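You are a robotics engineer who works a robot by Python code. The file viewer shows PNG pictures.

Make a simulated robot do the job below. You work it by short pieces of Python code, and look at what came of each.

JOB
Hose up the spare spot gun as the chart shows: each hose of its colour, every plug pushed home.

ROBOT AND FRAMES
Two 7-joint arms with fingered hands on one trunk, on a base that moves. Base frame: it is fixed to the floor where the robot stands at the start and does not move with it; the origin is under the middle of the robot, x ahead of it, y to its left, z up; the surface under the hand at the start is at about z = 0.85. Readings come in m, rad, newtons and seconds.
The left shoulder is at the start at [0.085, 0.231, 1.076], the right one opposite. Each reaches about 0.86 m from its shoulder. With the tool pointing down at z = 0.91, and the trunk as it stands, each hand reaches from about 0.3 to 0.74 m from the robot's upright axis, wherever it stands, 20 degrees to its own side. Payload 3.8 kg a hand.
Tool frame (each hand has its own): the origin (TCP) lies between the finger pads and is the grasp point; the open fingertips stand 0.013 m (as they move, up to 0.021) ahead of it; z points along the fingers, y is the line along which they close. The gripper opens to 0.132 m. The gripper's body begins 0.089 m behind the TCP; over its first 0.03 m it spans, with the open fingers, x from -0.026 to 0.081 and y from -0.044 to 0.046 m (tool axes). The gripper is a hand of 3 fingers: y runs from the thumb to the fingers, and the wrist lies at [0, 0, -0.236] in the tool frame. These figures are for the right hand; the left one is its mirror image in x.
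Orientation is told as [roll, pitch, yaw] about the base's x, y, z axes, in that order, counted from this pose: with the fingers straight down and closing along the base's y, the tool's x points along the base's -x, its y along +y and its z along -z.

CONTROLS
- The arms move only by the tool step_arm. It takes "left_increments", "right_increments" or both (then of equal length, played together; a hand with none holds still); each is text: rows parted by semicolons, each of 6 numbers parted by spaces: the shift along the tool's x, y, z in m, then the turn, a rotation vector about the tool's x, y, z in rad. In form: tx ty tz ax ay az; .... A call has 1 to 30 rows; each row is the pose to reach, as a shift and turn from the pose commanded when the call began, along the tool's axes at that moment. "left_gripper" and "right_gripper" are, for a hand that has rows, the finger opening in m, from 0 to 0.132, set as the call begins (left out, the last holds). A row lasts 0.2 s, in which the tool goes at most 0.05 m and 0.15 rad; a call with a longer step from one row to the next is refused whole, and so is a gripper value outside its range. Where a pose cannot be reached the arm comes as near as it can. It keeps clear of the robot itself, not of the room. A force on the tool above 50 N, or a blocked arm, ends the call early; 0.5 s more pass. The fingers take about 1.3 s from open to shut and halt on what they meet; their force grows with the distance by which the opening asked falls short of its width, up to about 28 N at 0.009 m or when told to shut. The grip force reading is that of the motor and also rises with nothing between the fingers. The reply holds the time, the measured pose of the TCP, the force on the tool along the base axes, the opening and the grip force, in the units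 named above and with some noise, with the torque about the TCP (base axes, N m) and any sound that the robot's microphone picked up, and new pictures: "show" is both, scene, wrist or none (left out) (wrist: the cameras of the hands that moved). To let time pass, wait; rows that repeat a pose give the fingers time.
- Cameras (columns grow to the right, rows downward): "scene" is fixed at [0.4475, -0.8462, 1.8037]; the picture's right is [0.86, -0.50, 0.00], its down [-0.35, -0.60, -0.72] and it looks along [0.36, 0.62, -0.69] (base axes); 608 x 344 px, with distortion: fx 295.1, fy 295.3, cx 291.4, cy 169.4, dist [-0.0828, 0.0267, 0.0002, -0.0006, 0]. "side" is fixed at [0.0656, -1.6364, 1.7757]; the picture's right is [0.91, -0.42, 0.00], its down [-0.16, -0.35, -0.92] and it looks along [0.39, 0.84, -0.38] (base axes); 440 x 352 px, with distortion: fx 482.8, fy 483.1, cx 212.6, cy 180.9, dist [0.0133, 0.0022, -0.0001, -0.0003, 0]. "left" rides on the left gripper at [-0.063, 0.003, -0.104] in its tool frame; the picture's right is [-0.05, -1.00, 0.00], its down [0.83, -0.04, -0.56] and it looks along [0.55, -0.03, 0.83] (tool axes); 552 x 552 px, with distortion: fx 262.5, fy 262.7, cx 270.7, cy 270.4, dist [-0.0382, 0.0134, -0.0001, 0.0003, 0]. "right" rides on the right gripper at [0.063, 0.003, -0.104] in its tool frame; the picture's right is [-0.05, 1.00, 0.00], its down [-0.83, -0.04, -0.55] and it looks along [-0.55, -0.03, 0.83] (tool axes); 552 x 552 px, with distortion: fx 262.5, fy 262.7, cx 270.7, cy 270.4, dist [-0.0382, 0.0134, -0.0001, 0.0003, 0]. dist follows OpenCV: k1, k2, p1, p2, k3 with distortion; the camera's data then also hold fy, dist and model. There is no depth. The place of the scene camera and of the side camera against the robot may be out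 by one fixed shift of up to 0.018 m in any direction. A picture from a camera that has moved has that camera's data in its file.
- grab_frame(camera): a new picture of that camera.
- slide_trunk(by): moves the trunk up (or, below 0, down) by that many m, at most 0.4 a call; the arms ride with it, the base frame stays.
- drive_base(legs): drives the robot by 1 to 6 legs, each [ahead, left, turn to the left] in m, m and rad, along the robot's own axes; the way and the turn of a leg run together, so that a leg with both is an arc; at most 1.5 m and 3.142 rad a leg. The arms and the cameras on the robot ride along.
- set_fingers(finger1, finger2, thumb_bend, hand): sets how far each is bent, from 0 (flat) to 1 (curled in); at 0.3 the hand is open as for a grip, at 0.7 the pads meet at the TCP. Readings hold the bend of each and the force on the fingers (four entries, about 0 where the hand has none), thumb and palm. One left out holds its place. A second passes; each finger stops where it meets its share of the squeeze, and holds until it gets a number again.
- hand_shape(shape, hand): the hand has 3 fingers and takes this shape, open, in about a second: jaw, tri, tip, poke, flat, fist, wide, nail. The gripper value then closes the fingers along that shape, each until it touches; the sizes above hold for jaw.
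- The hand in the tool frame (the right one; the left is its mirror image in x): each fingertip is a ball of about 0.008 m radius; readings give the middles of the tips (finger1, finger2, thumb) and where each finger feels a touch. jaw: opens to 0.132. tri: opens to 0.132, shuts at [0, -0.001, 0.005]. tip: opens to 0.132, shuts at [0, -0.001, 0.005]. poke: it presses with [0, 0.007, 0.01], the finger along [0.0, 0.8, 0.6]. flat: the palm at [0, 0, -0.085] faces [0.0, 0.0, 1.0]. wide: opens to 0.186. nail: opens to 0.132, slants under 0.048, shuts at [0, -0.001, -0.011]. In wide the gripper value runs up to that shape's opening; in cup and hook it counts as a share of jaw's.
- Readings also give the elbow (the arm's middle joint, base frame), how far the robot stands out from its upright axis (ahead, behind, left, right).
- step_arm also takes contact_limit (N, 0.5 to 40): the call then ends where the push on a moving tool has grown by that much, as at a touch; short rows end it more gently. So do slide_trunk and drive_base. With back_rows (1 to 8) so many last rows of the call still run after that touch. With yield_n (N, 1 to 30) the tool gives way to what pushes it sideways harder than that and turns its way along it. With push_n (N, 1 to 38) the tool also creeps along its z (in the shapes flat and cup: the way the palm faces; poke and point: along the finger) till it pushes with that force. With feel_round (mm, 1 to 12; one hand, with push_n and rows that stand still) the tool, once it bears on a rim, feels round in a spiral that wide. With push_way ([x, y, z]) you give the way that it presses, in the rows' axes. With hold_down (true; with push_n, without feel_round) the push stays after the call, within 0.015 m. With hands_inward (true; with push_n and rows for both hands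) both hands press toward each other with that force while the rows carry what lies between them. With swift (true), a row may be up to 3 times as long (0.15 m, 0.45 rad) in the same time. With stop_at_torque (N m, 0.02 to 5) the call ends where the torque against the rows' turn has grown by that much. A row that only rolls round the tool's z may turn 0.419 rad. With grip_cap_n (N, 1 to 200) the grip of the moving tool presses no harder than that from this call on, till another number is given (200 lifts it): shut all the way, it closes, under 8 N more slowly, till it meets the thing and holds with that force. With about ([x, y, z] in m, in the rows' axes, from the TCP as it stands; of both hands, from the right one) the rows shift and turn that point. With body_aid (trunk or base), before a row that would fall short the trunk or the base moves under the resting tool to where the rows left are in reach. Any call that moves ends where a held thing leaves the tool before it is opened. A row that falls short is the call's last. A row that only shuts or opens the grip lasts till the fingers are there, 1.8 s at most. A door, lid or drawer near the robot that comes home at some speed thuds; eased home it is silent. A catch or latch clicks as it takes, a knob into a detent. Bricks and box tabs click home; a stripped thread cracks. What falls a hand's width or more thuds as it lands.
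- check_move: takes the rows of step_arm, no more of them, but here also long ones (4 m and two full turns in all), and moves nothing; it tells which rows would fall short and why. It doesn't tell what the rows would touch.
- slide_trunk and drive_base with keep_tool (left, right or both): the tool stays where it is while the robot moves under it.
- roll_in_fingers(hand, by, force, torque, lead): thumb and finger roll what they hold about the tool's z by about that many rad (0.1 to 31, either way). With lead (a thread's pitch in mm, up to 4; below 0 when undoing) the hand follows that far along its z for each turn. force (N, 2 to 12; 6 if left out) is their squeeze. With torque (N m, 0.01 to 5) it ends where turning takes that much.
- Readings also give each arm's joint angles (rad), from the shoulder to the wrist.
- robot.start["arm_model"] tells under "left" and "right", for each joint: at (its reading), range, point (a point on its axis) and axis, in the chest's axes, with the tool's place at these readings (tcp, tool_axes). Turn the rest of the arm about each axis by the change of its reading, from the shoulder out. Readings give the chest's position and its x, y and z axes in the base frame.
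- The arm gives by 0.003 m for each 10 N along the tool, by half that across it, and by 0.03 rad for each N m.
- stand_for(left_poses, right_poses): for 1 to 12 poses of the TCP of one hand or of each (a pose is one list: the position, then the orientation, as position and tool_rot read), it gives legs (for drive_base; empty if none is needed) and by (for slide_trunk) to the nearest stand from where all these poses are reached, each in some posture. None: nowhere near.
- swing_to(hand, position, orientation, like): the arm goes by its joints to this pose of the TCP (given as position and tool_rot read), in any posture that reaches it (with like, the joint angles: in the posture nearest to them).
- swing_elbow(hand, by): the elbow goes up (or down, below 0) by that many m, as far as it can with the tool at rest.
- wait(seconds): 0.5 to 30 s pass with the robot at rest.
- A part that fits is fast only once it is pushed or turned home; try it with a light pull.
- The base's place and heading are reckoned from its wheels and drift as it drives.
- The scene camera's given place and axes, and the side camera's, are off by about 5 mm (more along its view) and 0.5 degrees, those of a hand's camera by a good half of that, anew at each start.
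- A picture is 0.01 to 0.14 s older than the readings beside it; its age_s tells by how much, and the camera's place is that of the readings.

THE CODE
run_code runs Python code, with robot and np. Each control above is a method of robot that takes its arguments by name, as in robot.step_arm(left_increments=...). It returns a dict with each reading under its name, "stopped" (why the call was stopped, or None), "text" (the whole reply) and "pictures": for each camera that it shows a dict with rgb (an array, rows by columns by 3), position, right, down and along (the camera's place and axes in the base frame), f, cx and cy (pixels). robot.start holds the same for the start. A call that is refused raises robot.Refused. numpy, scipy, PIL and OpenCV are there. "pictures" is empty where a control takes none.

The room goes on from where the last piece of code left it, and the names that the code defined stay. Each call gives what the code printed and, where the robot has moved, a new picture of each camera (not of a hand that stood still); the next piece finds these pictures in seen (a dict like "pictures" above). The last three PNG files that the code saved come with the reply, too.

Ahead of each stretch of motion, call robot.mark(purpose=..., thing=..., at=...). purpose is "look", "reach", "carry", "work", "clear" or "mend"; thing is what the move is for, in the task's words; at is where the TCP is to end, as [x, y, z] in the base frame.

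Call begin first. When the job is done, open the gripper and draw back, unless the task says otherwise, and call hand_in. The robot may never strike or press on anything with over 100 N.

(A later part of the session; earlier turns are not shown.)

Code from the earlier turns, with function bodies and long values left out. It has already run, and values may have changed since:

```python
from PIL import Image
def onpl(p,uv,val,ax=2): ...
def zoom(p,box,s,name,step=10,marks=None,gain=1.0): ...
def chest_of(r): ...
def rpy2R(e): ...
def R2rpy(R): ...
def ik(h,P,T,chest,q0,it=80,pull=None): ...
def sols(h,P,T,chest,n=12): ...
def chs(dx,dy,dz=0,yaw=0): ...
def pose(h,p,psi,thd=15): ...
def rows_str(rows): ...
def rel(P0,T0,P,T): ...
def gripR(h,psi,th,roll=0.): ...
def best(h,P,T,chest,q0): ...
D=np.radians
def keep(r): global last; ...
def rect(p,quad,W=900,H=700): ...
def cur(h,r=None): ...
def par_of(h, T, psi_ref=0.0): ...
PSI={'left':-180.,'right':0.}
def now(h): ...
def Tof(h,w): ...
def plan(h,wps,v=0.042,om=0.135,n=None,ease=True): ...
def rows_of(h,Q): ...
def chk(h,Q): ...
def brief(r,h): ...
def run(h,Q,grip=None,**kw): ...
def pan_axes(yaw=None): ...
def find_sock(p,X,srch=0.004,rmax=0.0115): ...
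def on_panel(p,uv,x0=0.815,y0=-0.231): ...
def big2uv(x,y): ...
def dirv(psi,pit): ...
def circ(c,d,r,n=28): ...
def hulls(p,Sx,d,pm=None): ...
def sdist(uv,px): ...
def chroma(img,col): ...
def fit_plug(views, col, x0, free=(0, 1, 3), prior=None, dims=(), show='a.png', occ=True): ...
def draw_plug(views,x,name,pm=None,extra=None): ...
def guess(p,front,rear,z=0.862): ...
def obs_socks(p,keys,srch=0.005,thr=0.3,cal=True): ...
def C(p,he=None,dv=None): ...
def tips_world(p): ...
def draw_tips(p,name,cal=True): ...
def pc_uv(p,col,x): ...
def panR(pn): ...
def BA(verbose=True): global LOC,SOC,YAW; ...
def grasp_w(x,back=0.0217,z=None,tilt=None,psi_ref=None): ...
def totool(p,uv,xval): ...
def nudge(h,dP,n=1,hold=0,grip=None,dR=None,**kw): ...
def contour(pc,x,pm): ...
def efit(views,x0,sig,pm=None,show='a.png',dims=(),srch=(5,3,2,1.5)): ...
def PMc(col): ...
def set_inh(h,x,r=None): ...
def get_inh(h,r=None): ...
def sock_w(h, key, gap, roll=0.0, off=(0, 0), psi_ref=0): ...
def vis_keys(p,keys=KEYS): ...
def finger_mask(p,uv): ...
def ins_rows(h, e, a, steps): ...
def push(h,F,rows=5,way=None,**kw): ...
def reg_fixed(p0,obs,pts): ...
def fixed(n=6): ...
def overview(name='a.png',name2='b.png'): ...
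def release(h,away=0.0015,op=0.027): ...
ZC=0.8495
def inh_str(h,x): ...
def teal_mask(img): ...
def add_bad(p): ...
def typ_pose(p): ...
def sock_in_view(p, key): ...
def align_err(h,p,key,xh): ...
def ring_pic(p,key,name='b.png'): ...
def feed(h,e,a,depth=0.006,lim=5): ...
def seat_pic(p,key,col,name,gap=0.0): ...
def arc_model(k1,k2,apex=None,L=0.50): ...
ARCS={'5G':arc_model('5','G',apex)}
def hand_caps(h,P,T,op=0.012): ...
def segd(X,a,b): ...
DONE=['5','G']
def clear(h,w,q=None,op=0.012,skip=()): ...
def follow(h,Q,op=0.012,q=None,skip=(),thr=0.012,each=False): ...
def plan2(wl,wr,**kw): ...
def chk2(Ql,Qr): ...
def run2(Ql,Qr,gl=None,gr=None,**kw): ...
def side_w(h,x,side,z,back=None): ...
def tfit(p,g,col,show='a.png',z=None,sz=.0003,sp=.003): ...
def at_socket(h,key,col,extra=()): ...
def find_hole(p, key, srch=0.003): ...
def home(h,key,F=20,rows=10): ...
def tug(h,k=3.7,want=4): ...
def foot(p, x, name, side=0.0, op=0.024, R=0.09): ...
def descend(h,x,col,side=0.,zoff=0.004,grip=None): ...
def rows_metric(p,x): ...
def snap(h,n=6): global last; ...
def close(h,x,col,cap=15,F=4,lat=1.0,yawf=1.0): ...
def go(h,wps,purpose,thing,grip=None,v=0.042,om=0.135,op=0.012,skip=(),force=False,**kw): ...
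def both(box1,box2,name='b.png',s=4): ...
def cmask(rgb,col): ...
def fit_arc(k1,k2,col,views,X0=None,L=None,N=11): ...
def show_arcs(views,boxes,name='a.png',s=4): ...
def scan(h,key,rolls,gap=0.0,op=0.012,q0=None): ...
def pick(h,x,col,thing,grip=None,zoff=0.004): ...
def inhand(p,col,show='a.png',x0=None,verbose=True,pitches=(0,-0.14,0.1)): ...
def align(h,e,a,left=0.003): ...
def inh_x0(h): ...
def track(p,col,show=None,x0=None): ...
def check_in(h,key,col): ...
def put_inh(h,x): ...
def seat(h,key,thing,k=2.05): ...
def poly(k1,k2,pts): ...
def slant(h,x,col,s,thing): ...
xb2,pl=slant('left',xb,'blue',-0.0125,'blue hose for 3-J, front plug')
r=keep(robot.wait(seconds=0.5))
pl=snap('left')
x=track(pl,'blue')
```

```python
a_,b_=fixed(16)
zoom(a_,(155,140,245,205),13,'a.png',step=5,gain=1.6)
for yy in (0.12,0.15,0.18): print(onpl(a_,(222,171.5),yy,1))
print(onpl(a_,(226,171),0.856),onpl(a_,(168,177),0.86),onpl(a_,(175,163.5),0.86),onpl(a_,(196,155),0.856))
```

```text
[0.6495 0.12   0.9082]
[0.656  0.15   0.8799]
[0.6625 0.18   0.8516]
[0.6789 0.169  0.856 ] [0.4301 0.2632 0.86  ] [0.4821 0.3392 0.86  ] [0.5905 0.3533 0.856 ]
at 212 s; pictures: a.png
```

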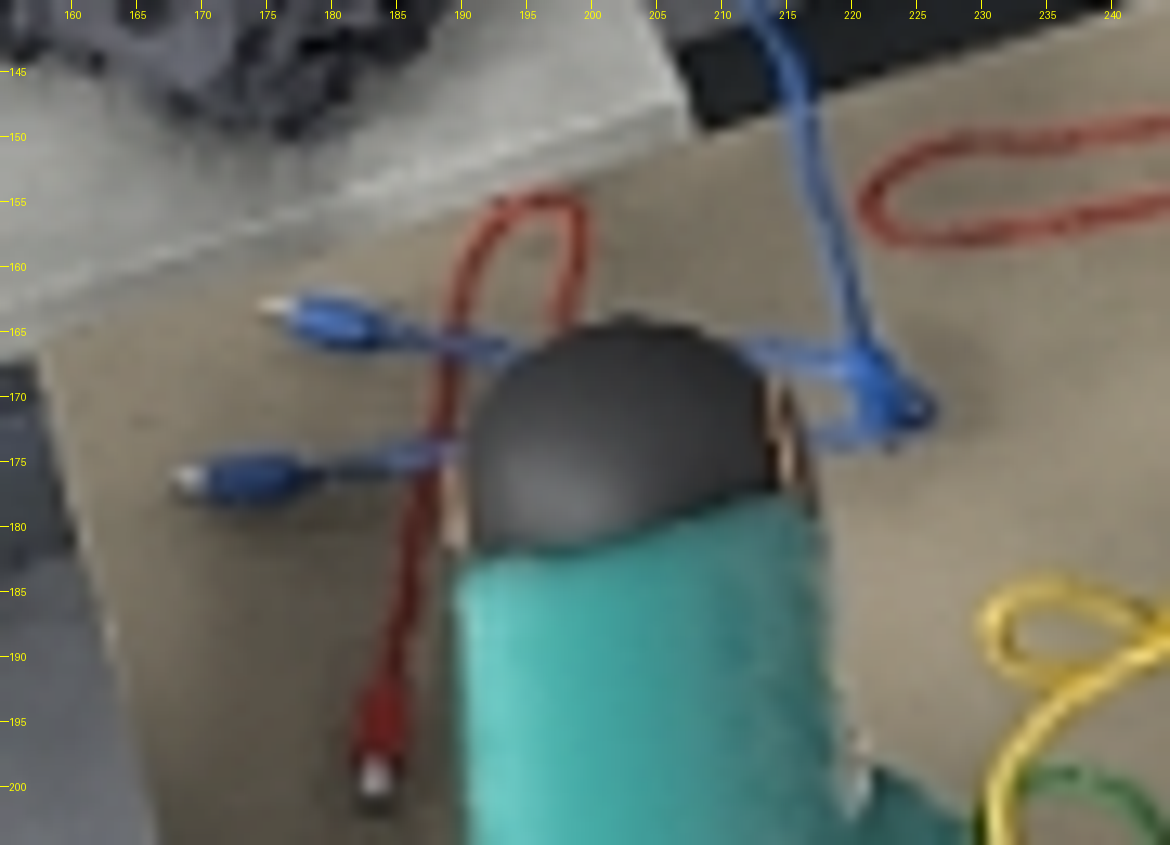

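```python
go('left',[[0.66,0.09,1.405,-28,80,0],[0.58,0.0,1.40,-40,79,0],[0.515,-0.12,1.375,-52,77,0]],'carry','blue hose for 3-J, lower end to the front of the bench',v=0.03)
a_,b_=both((130,60,330,290),(60,80,260,310))
```

```text
closest: {} q [ 2.7   1.05 -0.79  1.95 -1.63  1.23  2.57] ik err 0.0001
left t 214.7 pos [ 0.516  -0.1179  1.3759] ang [-52.1  76.9   0. ] F [0.6, 0.3, 0.0] w 0.0083 gf 10.1 ff [6.9, 3.7, 0.0, 0.0, 10.4, 0.1] q [ 2.7   1.05 -0.79  1.95 -1.63  1.23  2.56]  
   > left joints allow a turn about the tool's z of: [5.411, -0.349]
at 216 s; pictures: scene, left, side, b.png
```

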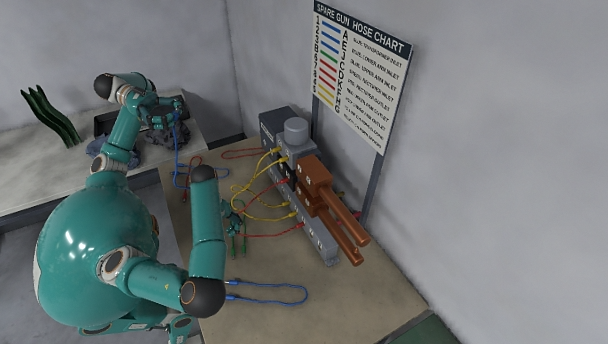

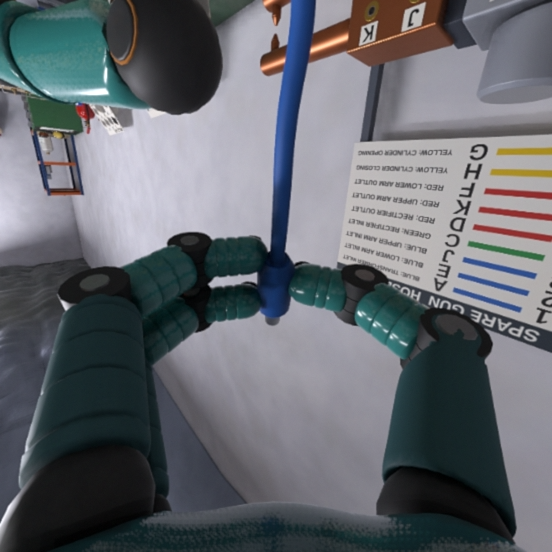

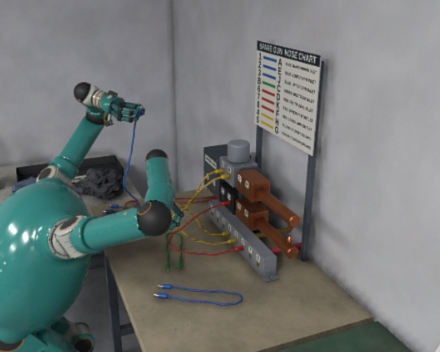

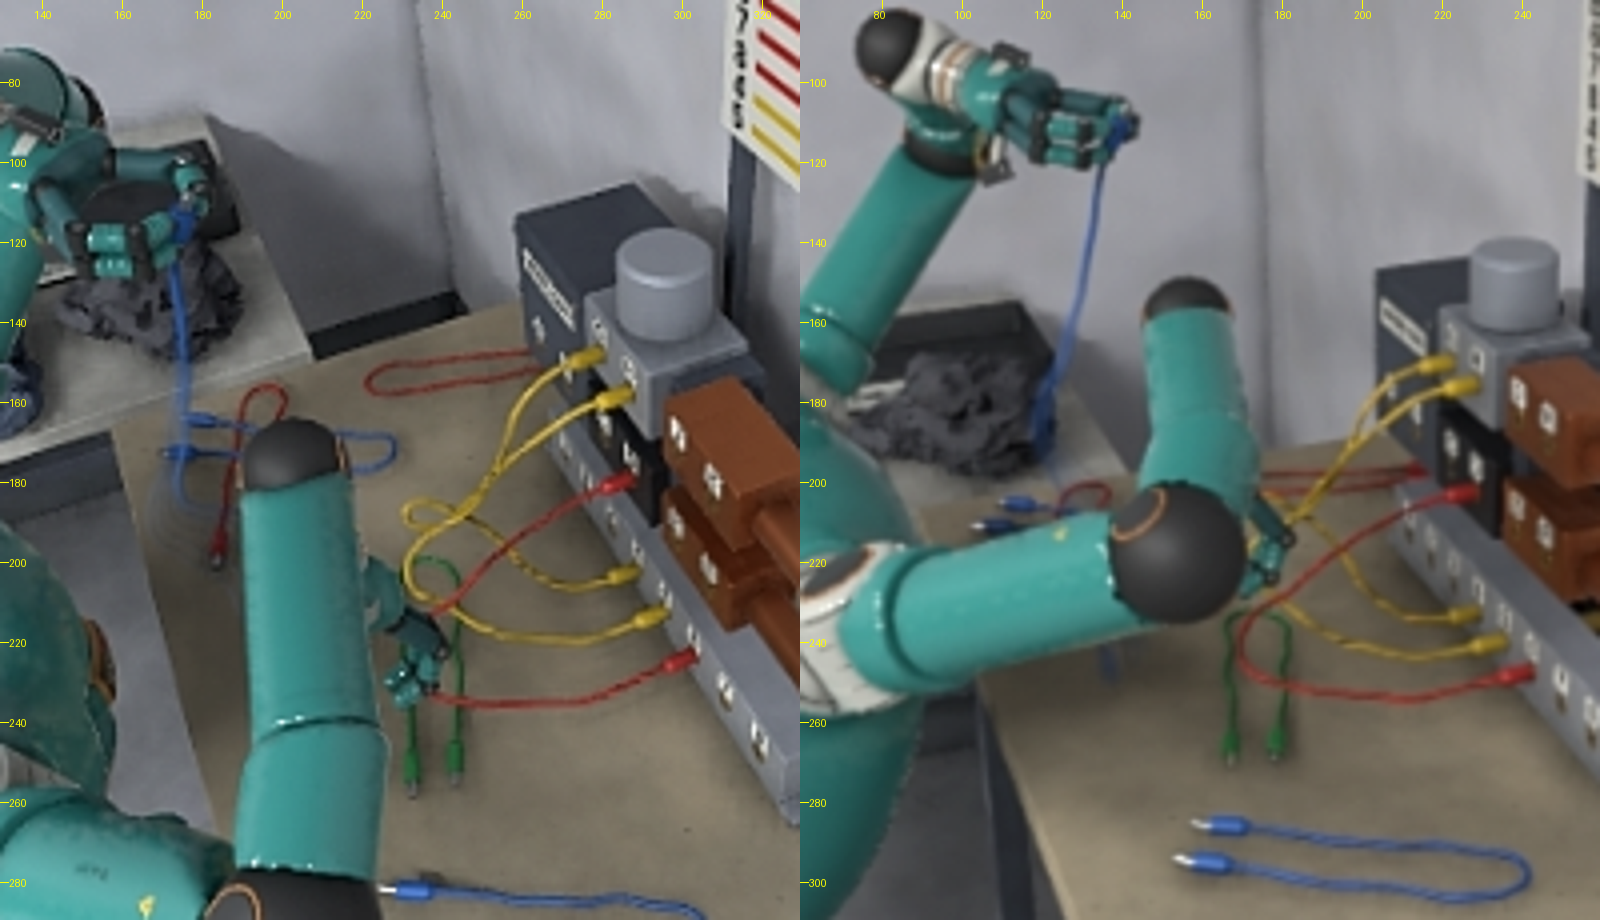

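```python
go('left',[[0.515,-0.115,1.305,-52,68,0],[0.555,-0.025,1.195,-46,48,0],[0.625,0.08,1.08,-36,28,-3],[0.715,0.115,0.98,-22,13,-18]],'carry','blue hose for 3-J, lower end laid on the bench',v=0.03)
a_,b_=both((130,100,330,290),(60,110,260,300))
pl=snap('left');x=track(pl,'blue')
```

```text
closest: {} q [ 2.01  1.3  -1.1   1.66 -1.2   1.46  2.1 ] ik err 0.0000
left t 223.9 pos [0.7132 0.1157 0.978 ] ang [-21.9  12.5 -17.9] F [0.4, -0.1, -0.3] w 0.0083 gf 10.8 ff [6.4, 3.8, 0.0, 0.0, 9.9, 0.0] q [ 2.02  1.3  -1.11  1.66 -1.2   1.47  2.1 ]  
   > left joints allow a turn about the tool's z of: [5.061, -0.873]
in hand: ahead 0.0170 side 0.0020 up 0.0096 yaw 0.6 pitch -5.4 rms 0.29 [38]
at 224 s; pictures: scene, left, side, b.png
```

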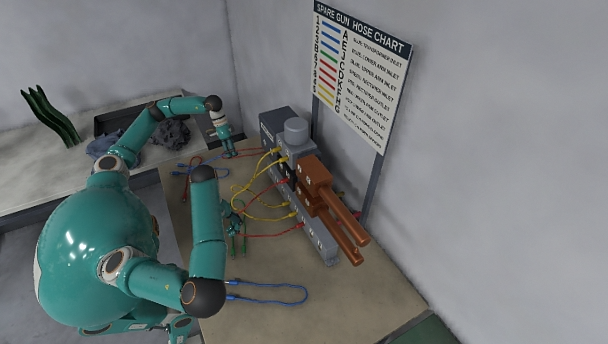

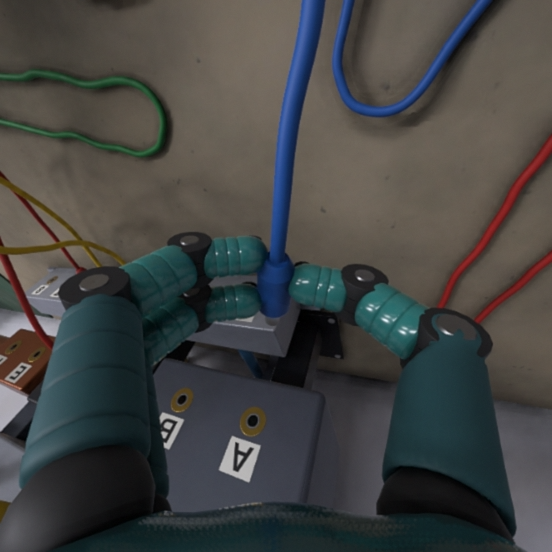

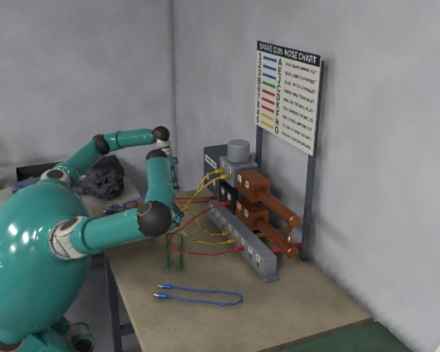

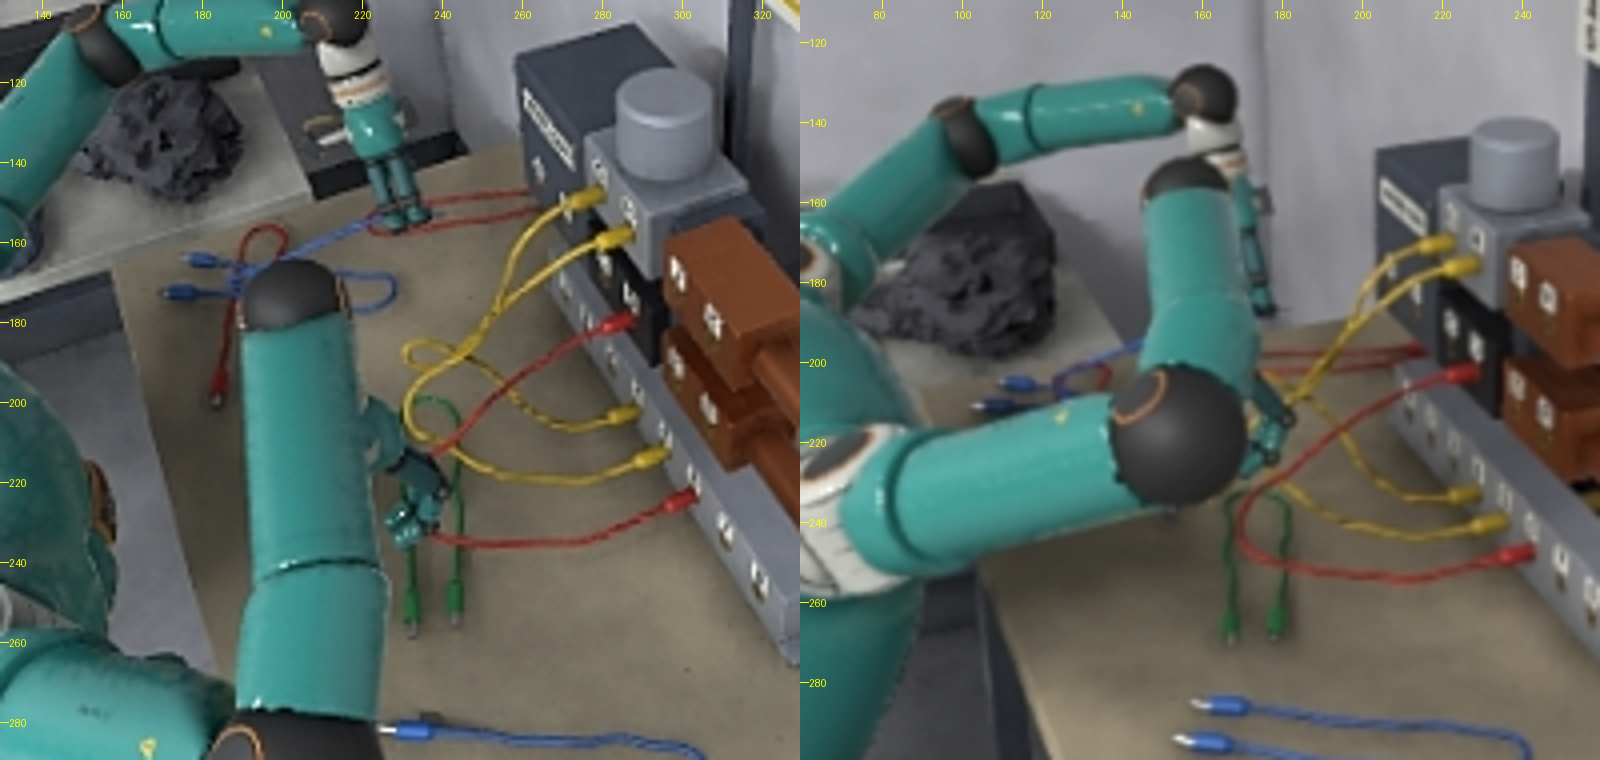

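```python
print(onpl(b_,(152,238),0.86))
def from_scene(uvs,ys): return [list(onpl(a_,uv,y,1)) for uv,y in zip(uvs,ys)]
a_,b_=fixed(12);pr=snap('right');V=[a_,b_,C(pl)]
i4=from_scene([(268,206.5),(258.5,196.5),(247,187),(237,184.3),(231,187),(235,191.5),(245,188),(255,175),(266,165)],[-.14,-.11,-.07,-.03,-.035,-.07,-.10,-.125,-.14]);print(np.round(i4,3))
ARCS['4H']=fit_arc('4','H','yellow',V,poly('4','H',i4),L=0.5,N=15)
i5=from_scene([(265,219.5),(245,214.5),(233,207),(231.5,200),(238,192),(248,187),(256,175),(260,162)],[-.21,-.18,-.15,-.12,-.11,-.11,-.10,-.09]);print(np.round(i5,3))
ARCS['5G']=fit_arc('5','G','yellow',V,poly('5','G',i5),L=0.5,N=15)
show_arcs(V[:2],[(215,135,315,255),(160,160,250,265)],'a.png');show_arcs(V[2:3],[(0,130,260,410)],'b.png')
```

```text
[ 0.5596 -0.0279  0.86  ]
[[ 0.744 -0.14   0.883]
 [ 0.719 -0.11   0.929]
 [ 0.691 -0.07   0.962]
 [ 0.665 -0.03   0.955]
 [ 0.637 -0.035  0.959]
 [ 0.641 -0.07   0.964]
 [ 0.673 -0.1    0.994]
 [ 0.71  -0.125  1.066]
 [ 0.749 -0.14   1.109]]
4H len 0.512 [[0.796, -0.162, 0.886], [0.748, -0.155, 0.899], [0.716, -0.128, 0.93], [0.7, -0.089, 0.96], [0.672, -0.048, 0.966], [0.632, -0.069, 0.978], [0.662, -0.106, 0.996], [0.687, -0.124, 1.036], [0.717, -0.131, 1.077], [0.758, -0.14, 1.105]]
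[[ 0.697 -0.21   0.91 ]
 [ 0.632 -0.18   0.948]
 [ 0.602 -0.15   0.979]
 [ 0.609 -0.12   0.983]
 [ 0.641 -0.11   0.999]
 [ 0.682 -0.11   1.004]
 [ 0.723 -0.1    1.038]
 [ 0.748 -0.09   1.084]]
5G len 0.504 [[0.793, -0.222, 0.886], [0.744, -0.214, 0.885], [0.697, -0.197, 0.896], [0.655, -0.178, 0.918], [0.622, -0.159, 0.952], [0.608, -0.134, 0.993], [0.654, -0.124, 1.016], [0.696, -0.115, 1.036], [0.73, -0.106, 1.07], [0.76, -0.087, 1.107]]
at 224 s; pictures: a.png, b.png
```

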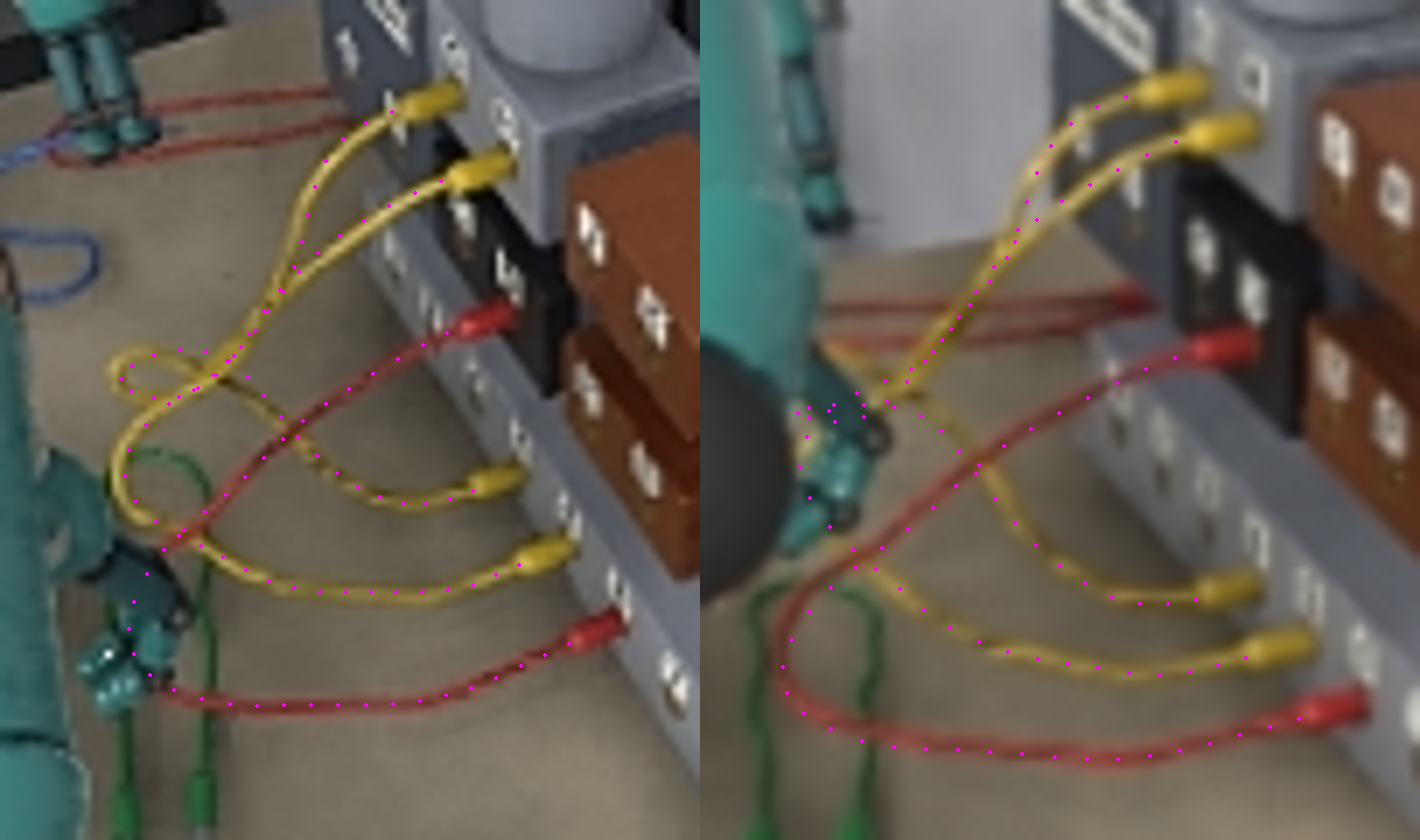

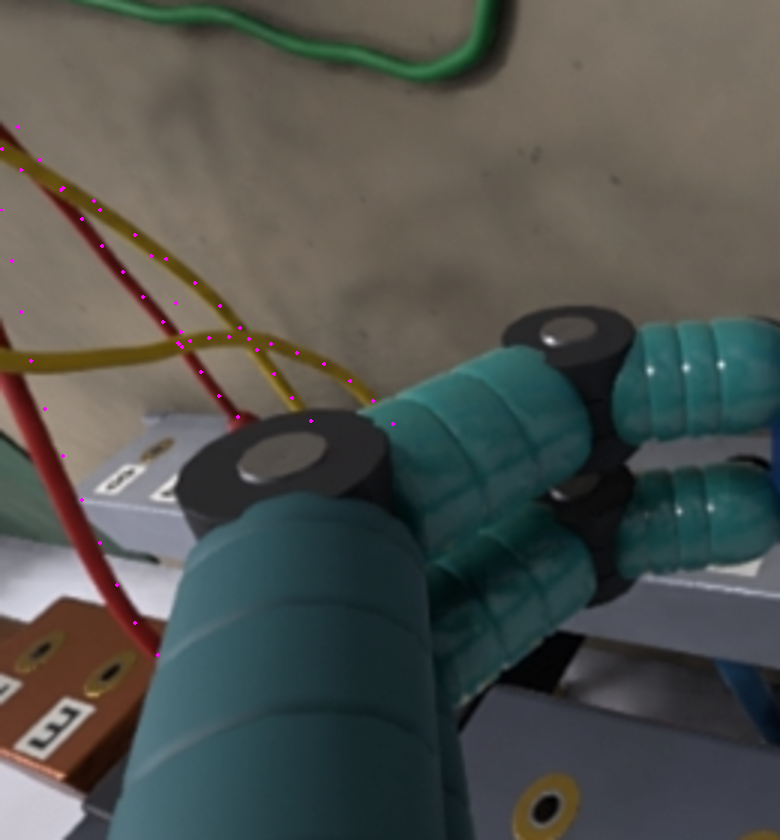

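```python
go('right',[[0.50,-0.17,1.0,-88,10,0],[0.505,-0.06,0.96,-86,10,0],[0.553,0.005,0.912,-85,10,0]],'reach','blue hose for 3-J, free plug',op=0.024,v=0.038)
pr=snap('right');Image.fromarray(np.clip(pr['rgb']*1.4,0,255).astype(np.uint8)).resize((1104,1104),Image.BICUBIC).save('b.png')
```

```text
closest: {} q [ 2.45  0.52 -1.51  1.71  1.95 -1.57  1.58] ik err 0.0000
right t 226.3 pos [0.553  0.0061 0.9127] ang [-85.3  10.1  -0.1] F [0.4, 0.1, -0.7] w 0.0239 gf 0.0 ff [0.1, 0.0, 0.0, 0.0, 0.0, 0.1] q [ 2.44  0.52 -1.51  1.7   1.95 -1.57  1.58]  
   > right joints allow a turn about the tool's z of: [1.745, -4.538]
at 226 s; pictures: scene, right, side, b.png
```

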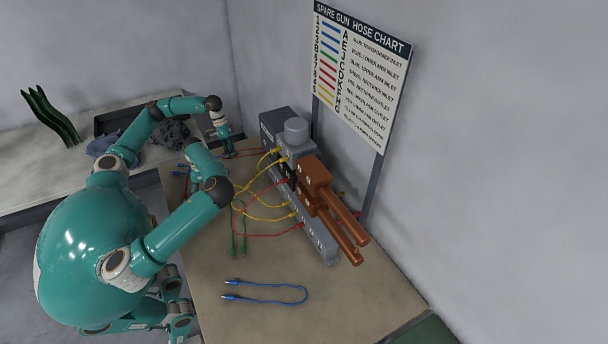

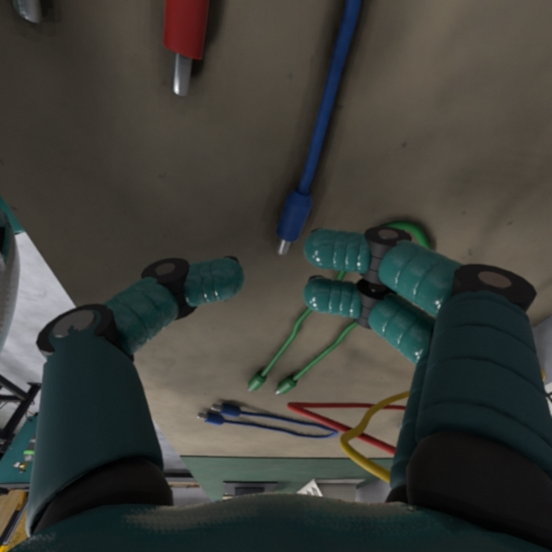

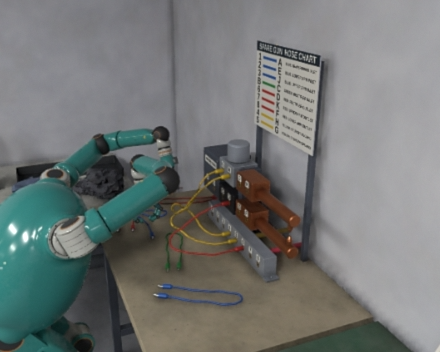

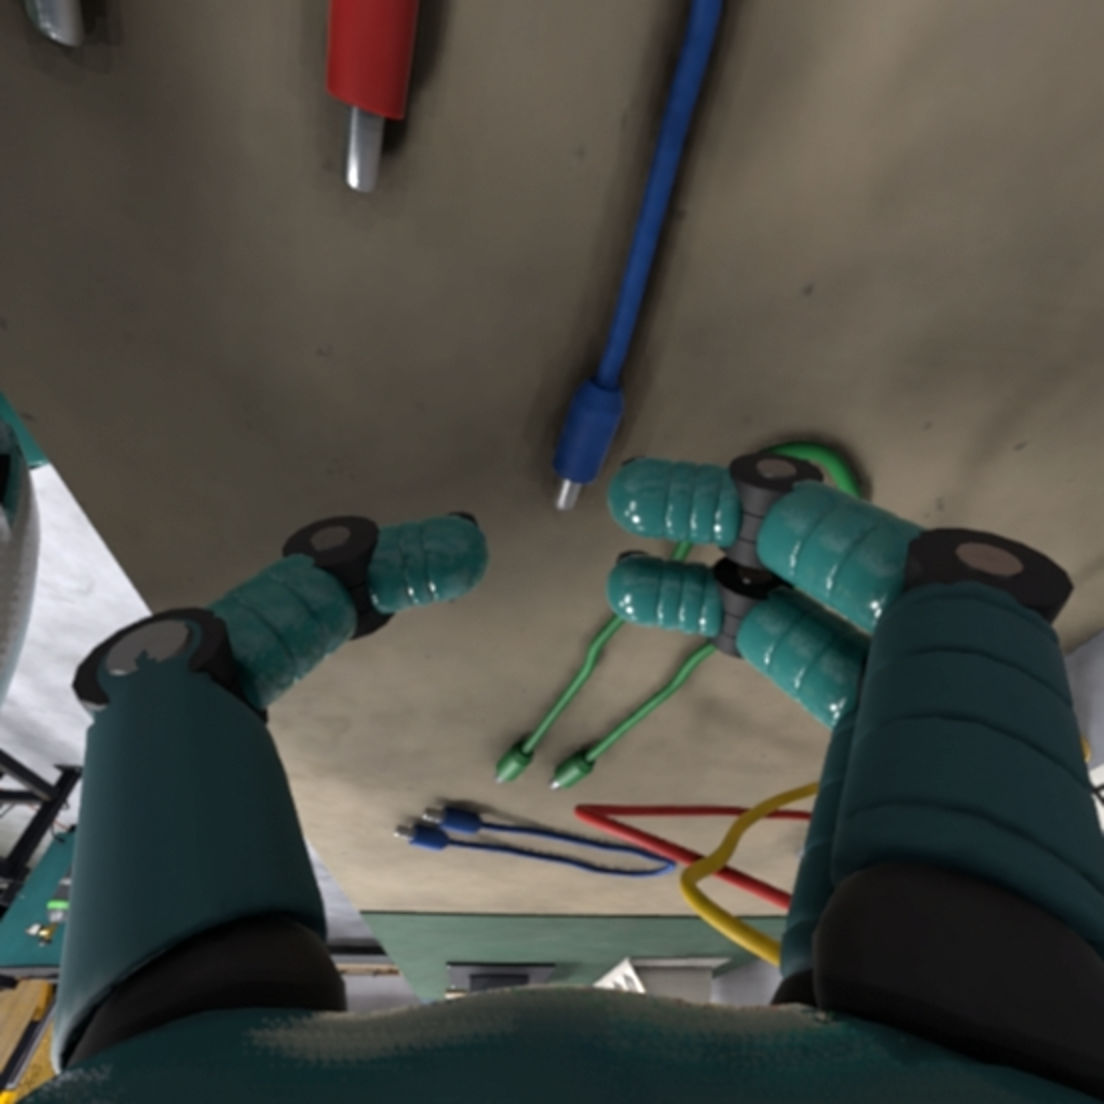

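```python
xf=tfit(pr,guess(C(pr),(288,235),(301,197),0.862),'blue',show='a.png',sz=0.0007,sp=0.05);print(xf,np.degrees(xf[3:]),efit.rms,efit.n)
BACK=0.0172;foot(pr,xf,'b.png')
w=side_w('right',xf,0,ZC);print(w,[ (nm,b_.round(3)) for nm,a__,b_,r_ in hand_caps('right',w[:3],Tof('right',w),0.024) if nm=='tip'])
```

```text
[ 0.5649 -0.0181  0.8599 -1.7793 -0.0053] [-101.946    -0.3053] 0.2757142637829953 [61]
[   0.5684   -0.0013    0.8495 -101.946    10.        0.    ] [('tip', array([0.614, 0.005, 0.866])), ('tip', array([ 0.609, -0.019,  0.87 ])), ('tip', array([0.527, 0.011, 0.868]))]
at 226 s; pictures: a.png, b.png
```

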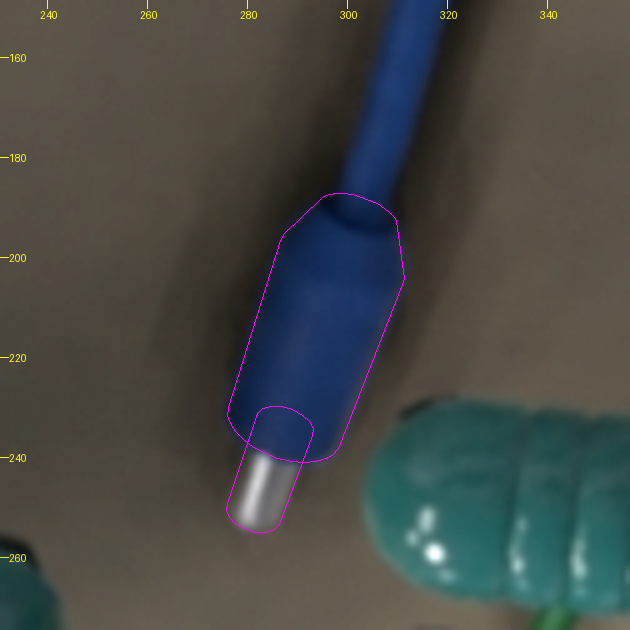

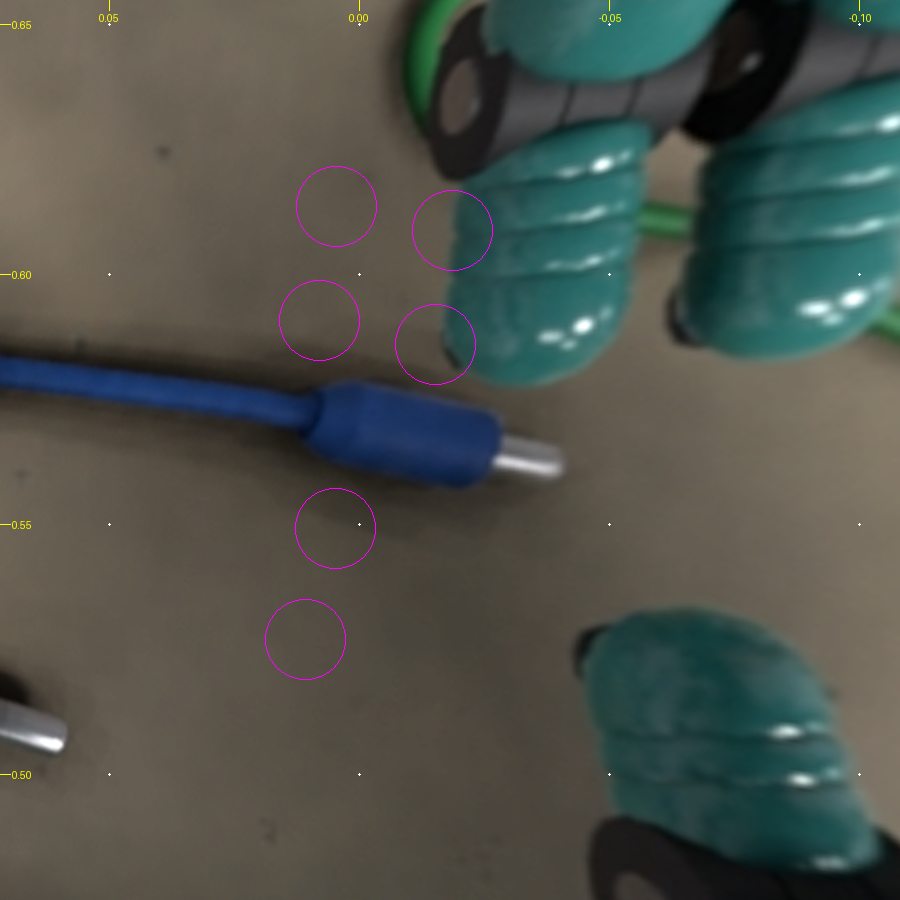

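```python
def close(h,x,col,cap=15,F=4,lat=1.0,yawf=1.0):
    P_,T_=cur(h);wg=grasp_w(x,back=BACKS[h],z=P_[2],psi_ref=PSI[h]);dP=wg[:3]-P_;dy=D(wg[3]-now(h)[3])*yawf
    d=dirv(x[3],0);dP=d*(dP@d)+lat*(dP-d*(dP@d))
    dn=list(map(float,T_.T@np.array([0,0,-1.])))
    row=np.r_[T_.T@dP,T_.T@np.array([0,0,dy])];k=int(np.ceil(abs(dy)/0.12+1e-9))
    r=keep(robot.step_arm(**{h+'_increments':rows_str([row*min(1,(i+1)/k) for i in range(max(4,k+2))])},push_n=F,push_way=dn));brief(r,h);print(r.get(h+'_touch'))
    if r[h+'_wrist_force'][2]<1.5:
        r=nudge(h,[0,0,0],n=2,push_n=F,push_way=dn);print(r.get(h+'_touch'))
    p=snap(h,1);z=last[h+'_position'][2]
    if z>ZC+0.0022: print('TOO HIGH, not closing',z);return x,snap(h)
    r=nudge(h,[0,0,0],n=4,grip=0.0,grip_cap_n=cap,push_n=F,push_way=dn)
    if min(r[h+'_finger forces'][:2])<2: r=keep(robot.wait(seconds=0.5));brief(r,h)
    print('z %.4f'%z,r.get(h+'_touch'),r[h+'_fingertips'])
    p=snap(h);x=inhand(p,col,show='b.png',pitches=(0,-0.1));print('rows',rows_metric(p,x).round(1));return x,p
BACKS={'left':0.018,'right':0.0168};BACK=0.0172
x,pr=pick('right',xf,'blue','blue hose for 3-J, free plug')
```

```text
right t 227.9 pos [ 0.5671 -0.0011  0.8524] ang [-101.7   10.1   -0.2] F [-0.3, -0.9, -0.1] w 0.0239 gf 0.0 ff [0.1, 0.0, 0.0, 0.1, 0.1, 0.0] q [ 2.35  0.51 -1.61  1.68  1.9  -1.47  1.8 ]  
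   > right joints allow a turn about the tool's z of: [1.745, -4.887]
ahead 0.0139 side 0.0003 up 0.0082 yaw -1.1 pitch -2.2 0.2544950602803289 [64]
right t 229.2 pos [0.569  0.0011 0.8483] ang [-103.     9.9    0. ] F [-0.3, -1.6, 2.8] w 0.0246 gf 0.1 ff [3.3, 0.1, 0.0, 0.0, 0.0, 0.0] q [ 2.35  0.5  -1.61  1.66  1.9  -1.47  1.82]  
   > right joints allow a turn about the tool's z of: [1.745, -4.887]
[[0.0159, 0.0144, -0.0039], None, None]
right t 231.5 pos [0.5702 0.0016 0.8485] ang [-103.     9.9    0. ] F [1.6, -1.2, 5.5] w 0.0101 gf 15.0 ff [8.9, 6.3, 0.1, 0.1, 12.5, 0.0] q [ 2.34  0.5  -1.61  1.66  1.89 -1.47  1.82]  
   > right joints allow a turn about the tool's z of: [1.745, -4.887]
z 0.8472 [[0.0132, 0.0089, -0.0091], [-0.0105, 0.006, -0.0092], [-0.0003, -0.0079, -0.0111]] [[0.0121, 0.0105, -0.0122], [-0.0126, 0.0121, -0.0109], [0.0, -0.0136, -0.0132]]
in hand: ahead 0.0189 side -0.0011 up 0.0114 yaw -4.8 pitch -0.4 rms 0.30 [34]
rows [317.9 279.3 262.2]
at 232 s; pictures: scene, right, side, a.png, b.png
```

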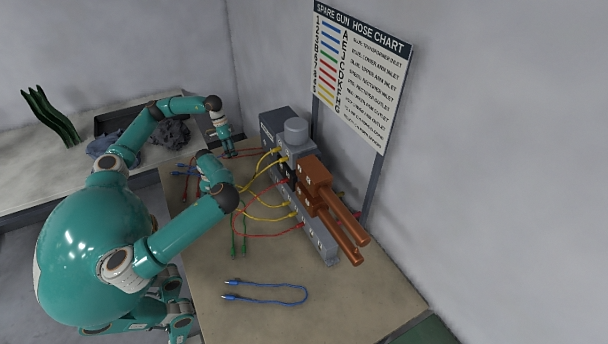

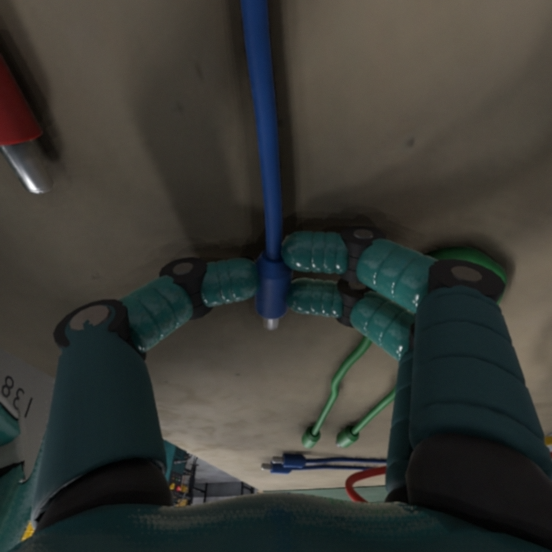

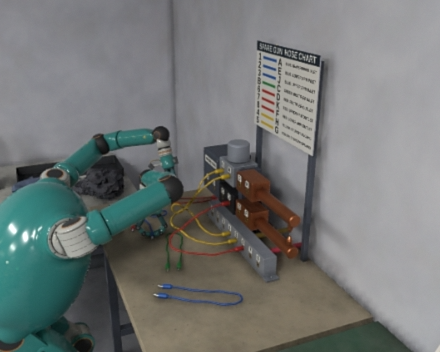

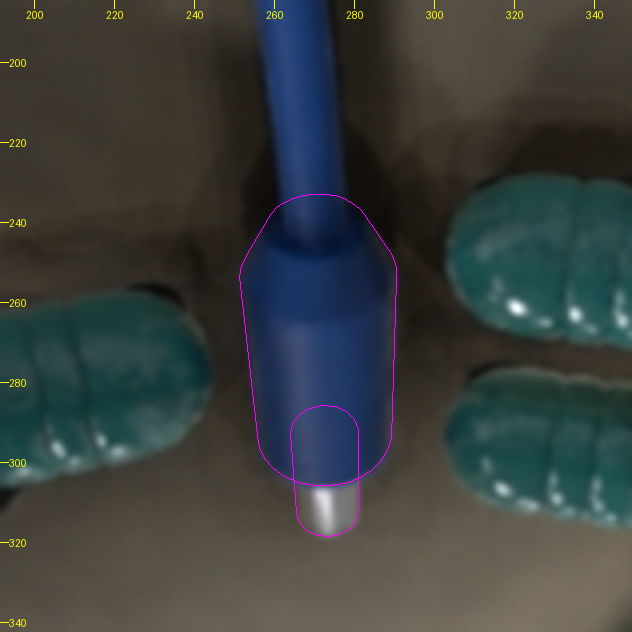

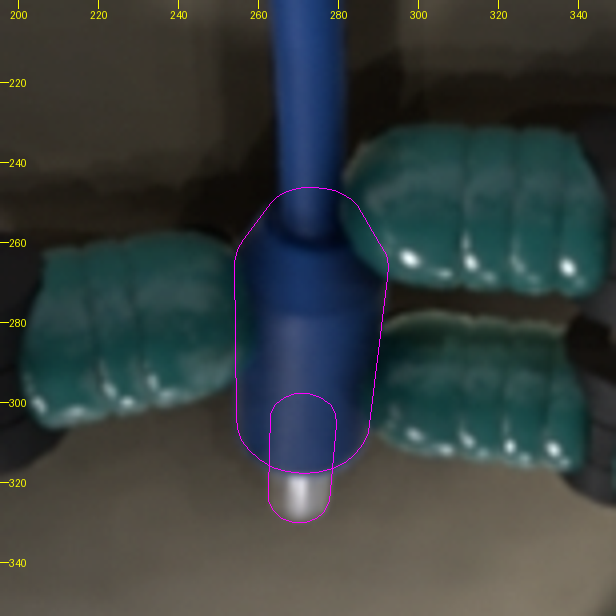

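```python
qL=[1.93,.63,-1.19,1.25,-1.4,.93,2.47];qR=[2.28,.89,-1.36,1.11,1.85,-1.54,-.75]
scan('left','3',[-15,-25,-35,-45,-55],q0=qL)
scan('right','J',[0,10,20,30],q0=qR)
DONE.append('J');scan('right','E',[20,30,35,40,50],q0=qR);DONE.remove('J')
scan('left','2',[-10,-25,-40],q0=qL)
```

```text
3 -15 [  0.815  -0.108   0.876  -3.951  15.544 -15.   ] e0.000 [ 2.12  0.58 -1.39  1.13 -1.53  1.2   2.56] {'5G': (-0.001, 'fore'), '4H': (0.005, 'cam'), 'p4': (0.01, 'mid'), 'panel': (-0.001, 'tip')}
3 -25 [  0.815  -0.109   0.877  -3.991  15.658 -25.   ] e0.000 [ 2.06  0.67 -1.35  1.21 -1.46  1.05  2.55] {'4H': (0.01, 'cam'), 'p4': (0.015, 'mid'), 'panel': (-0.001, 'tip')}
3 -35 [  0.815  -0.111   0.878  -4.058  15.792 -35.   ] e0.000 [ 2.02  0.74 -1.36  1.27 -1.34  0.89  2.49] {'4H': (0.017, 'cam'), 'panel': (-0.001, 'tip')}
3 -45 [  0.815  -0.112   0.88   -4.169  15.965 -45.   ] e0.000 [ 1.96  0.8  -1.37  1.31 -1.17  0.73  2.37] {'panel': (-0.001, 'tip')}
3 -55 [  0.815  -0.113   0.881  -4.359  16.211 -55.   ] e0.000 [ 1.88  0.84 -1.34  1.32 -0.97  0.61  2.19] {'panel': (-0.001, 'tip')}
J 0 [ 0.804 -0.243  1.111  1.476 10.374  0.   ] e0.000 [ 2.58  0.93 -1.64  0.92  1.93 -1.73 -1.06] {'panel': (0.002, 'tip')}
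J 10 [ 0.804 -0.241  1.111  1.551 11.228 10.   ] e0.000 [ 2.5   1.01 -1.49  0.97  1.96 -1.69 -1.03] {'panel': (0.002, 'tip')}
J 20 [ 0.804 -0.239  1.111  1.787 12.137 20.   ] e0.000 [ 2.39  1.09 -1.32  1.01  1.99 -1.64 -1.  ] {'panel': (0.002, 'tip')}
J 30 [ 0.804 -0.238  1.112  2.226 13.171 30.   ] e0.000 [ 2.26  1.14 -1.13  1.06  2.02 -1.59 -0.98] {'panel': (0.002, 'tip')}
E 20 [ 0.804 -0.239  1.001  1.787 12.137 20.   ] e0.000 [ 2.09  1.17 -1.16  1.29  1.86 -1.48 -0.92] {'pJ': (-0.008, 'palm'), 'panel': (0.002, 'tip')}
E 30 [ 0.805 -0.237  1.002  2.226 13.171 30.   ] e0.000 [ 1.93  1.2  -0.97  1.31  1.91 -1.43 -0.94] {'pJ': (0.005, 'palm'), 'panel': (0.002, 'tip')}
E 35 [ 0.805 -0.237  1.002  2.546 13.767 35.   ] e0.000 [ 1.85  1.2  -0.87  1.31  1.93 -1.4  -0.96] {'pJ': (0.01, 'prox'), 'panel': (0.002, 'tip')}
E 40 [ 0.805 -0.236  1.003  2.957 14.441 40.   ] e0.000 [ 1.76  1.2  -0.76  1.31  1.95 -1.38 -0.97] {'pJ': (0.015, 'prox'), 'panel': (0.002, 'tip')}
E 50 [ 0.805 -0.234  1.004  4.174 16.156 50.   ] e0.000 [ 1.6   1.16 -0.55  1.31  1.98 -1.35 -1.01] {'panel': (0.002, 'tip')}
2 -10 [  0.819  -0.047   0.876  -3.94   15.491 -10.   ] e0.000 [ 2.12  0.69 -1.4   1.22 -1.54  1.25  2.53] {'panel': (-0.001, 'tip')}
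2 -25 [  0.819  -0.049   0.877  -3.991  15.658 -25.   ] e0.000 [ 2.    0.81 -1.3   1.31 -1.45  1.07  2.48] {'panel': (-0.001, 'tip')}
2 -40 [  0.819  -0.052   0.879  -4.107  15.872 -40.   ] e0.000 [ 1.9   0.9  -1.27  1.35 -1.25  0.87  2.35] {'panel': (-0.001, 'tip')}
at 232 s; pictures: none, as the robot has not moved
```

```python
w3=sock_w('left','3',0.028,-30);wJ=sock_w('right','J',0.029,10);print(w3,wJ)
wl=[[0.735,0.09,0.985,-17,13,-22],[0.757,0.02,0.955,-10,14,-28],[0.775,-0.05,0.905,w3[3],w3[4],-30],w3+np.r_[-0.006,0.022,0.007,0,0,0],w3]
wr=[[0.565,0.0,0.90,-102,10,0],[0.535,-0.02,1.02,-80,10,0],[0.55,-0.10,1.13,-38,10,4],[0.66,-0.21,1.16,-8,10,8],wJ+np.r_[-0.03,0.003,0.012,0,0,0],wJ]
Ql,Qr=plan2(wl,wr,v=0.04);follow('left',Ql,thr=.02);follow('right',Qr,thr=.02);print(len(Ql),chk2(Ql,Qr))
```

```text
[  0.7873  -0.1085   0.8775  -4.0201  15.7218 -30.    ] [ 0.7752 -0.2397  1.1106  1.5506 11.2282 10.    ]
closest: {'4H': (-0.007, 'cam', 18)} q [ 1.98  0.76 -1.27  1.4  -1.52  1.01  2.65] ik err 0.0001
closest: {} q [ 2.29  1.05 -1.05  1.15  1.72 -1.85 -0.87] ik err 0.0000
19 every row is in reach
left fingertips at the last pose, as now bent (base frame): [[0.773, -0.115, 0.891], [0.796, -0.114, 0.898], [0.786, -0.091, 0.882]]
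right fingertips at the last pose, as now bent (base frame): [[0.762, -0.231, 1.121], [0.785, -0.23, 1.124], [0.774, -0.256, 1.119]]
at 232 s; pictures: scene, side
```

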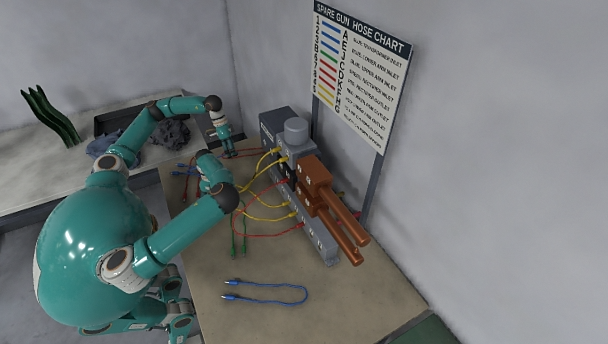

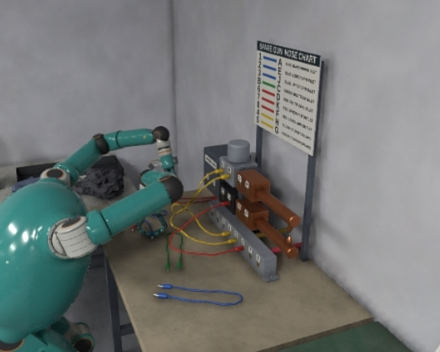

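```python
scan('left','3',[-35,-42,-48,-52],gap=0.026,q0=qL)
for ro in (-42,-48):
    w=sock_w('left','3',0.026,ro);print(ro,'lowest',min(min(a__[2],b__[2])-r_ for nm,a__,b__,r_ in hand_caps('left',w[:3],Tof('left',w),0.024)))
```

```text
3 -35 [  0.789  -0.109   0.878  -4.058  15.792 -35.   ] e0.000 [ 2.01  0.8  -1.36  1.42 -1.4   0.87  2.61] {'4H': (-0.001, 'cam')}
3 -42 [  0.789  -0.11    0.879  -4.13   15.908 -42.   ] e0.000 [ 2.03  0.85 -1.46  1.45 -1.24  0.69  2.51] {'4H': (0.007, 'cam')}
3 -48 [  0.789  -0.111   0.88   -4.216  16.029 -48.   ] e0.000 [ 2.02  0.88 -1.51  1.46 -1.07  0.57  2.39] {'4H': (0.014, 'cam')}
3 -52 [  0.789  -0.111   0.881  -4.29   16.126 -52.   ] e0.000 [ 2.01  0.9  -1.53  1.46 -0.94  0.5   2.28] {'4H': (0.019, 'cam')}
-42 lowest 0.8534472660172526
-48 lowest 0.8498634323498068
at 232 s; pictures: none, as the robot has not moved
```

```python
w3=sock_w('left','3',0.027,-39)
wl=[[0.735,0.09,0.985,-17,13,-24],[0.76,0.02,0.955,-10,14,-34],[0.778,-0.05,0.905,w3[3],w3[4],-39],w3+np.r_[-0.004,0.022,0.007,0,0,0],w3]
Ql,Qr=plan2(wl,wr,v=0.04);follow('left',Ql,thr=.02);t=chk2(Ql,Qr);print(t[:30])
assert t.startswith('every')
robot.mark(purpose='carry',thing='blue hose to sockets 3 and J',at=[float(v) for v in w3[:3]])
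run2(Ql,Qr)
pl,e,a=at_socket('left','3','blue')
_=both((200,100,340,260),(110,110,260,270),'c.png',s=6)
```

```text
closest: {'4H': (0.003, 'cam', 18)} q [ 1.91  0.81 -1.24  1.44 -1.45  0.87  2.59] ik err 0.0001
every row is in reach
left fin
left t 235.8 pos [ 0.7891 -0.1118  0.8813] ang [ -3.9  15.7 -39.1] F [0.3, 0.4, 0.0] w 0.0082 gf 10.2 ff [6.9, 2.7, 0.0, 0.0, 9.5, 0.0] q [ 1.93  0.81 -1.24  1.44 -1.44  0.87  2.59]  
   > left joints allow a turn about the tool's z of: [5.585, -0.349]
   > right joints allow a turn about the tool's z of: [4.014, -2.094]
right t 235.8 pos [ 0.7757 -0.2395  1.1089] ang [ 1.6 11.2  9.8] F [-0.1, 0.8, -0.1] w 0.0065 gf 10.6 ff [4.0, 6.3, 0.0, 0.1, 10.4, 0.1] q [ 2.37  1.08 -1.21  1.15  1.82 -1.78 -0.89]  
   > left joints allow a turn about the tool's z of: [5.585, -0.349]
   > right joints allow a turn about the tool's z of: [4.014, -2.094]
in hand: ahead 0.0178 side 0.0022 up 0.0085 yaw 2.0 pitch -7.1 rms 0.25 [34]
7 [0.9 1.1] 0.24 x | 8 [1.3 1.2] 0.11  | 
hole [278.6 329.4] 0.03 vs [276.9 329. ]
err [ 0.0098  0.0036 -0.0012] [-0.1548  2.336 ]
at 236 s; pictures: scene, right, left, side, a.png, b.png, c.png
```

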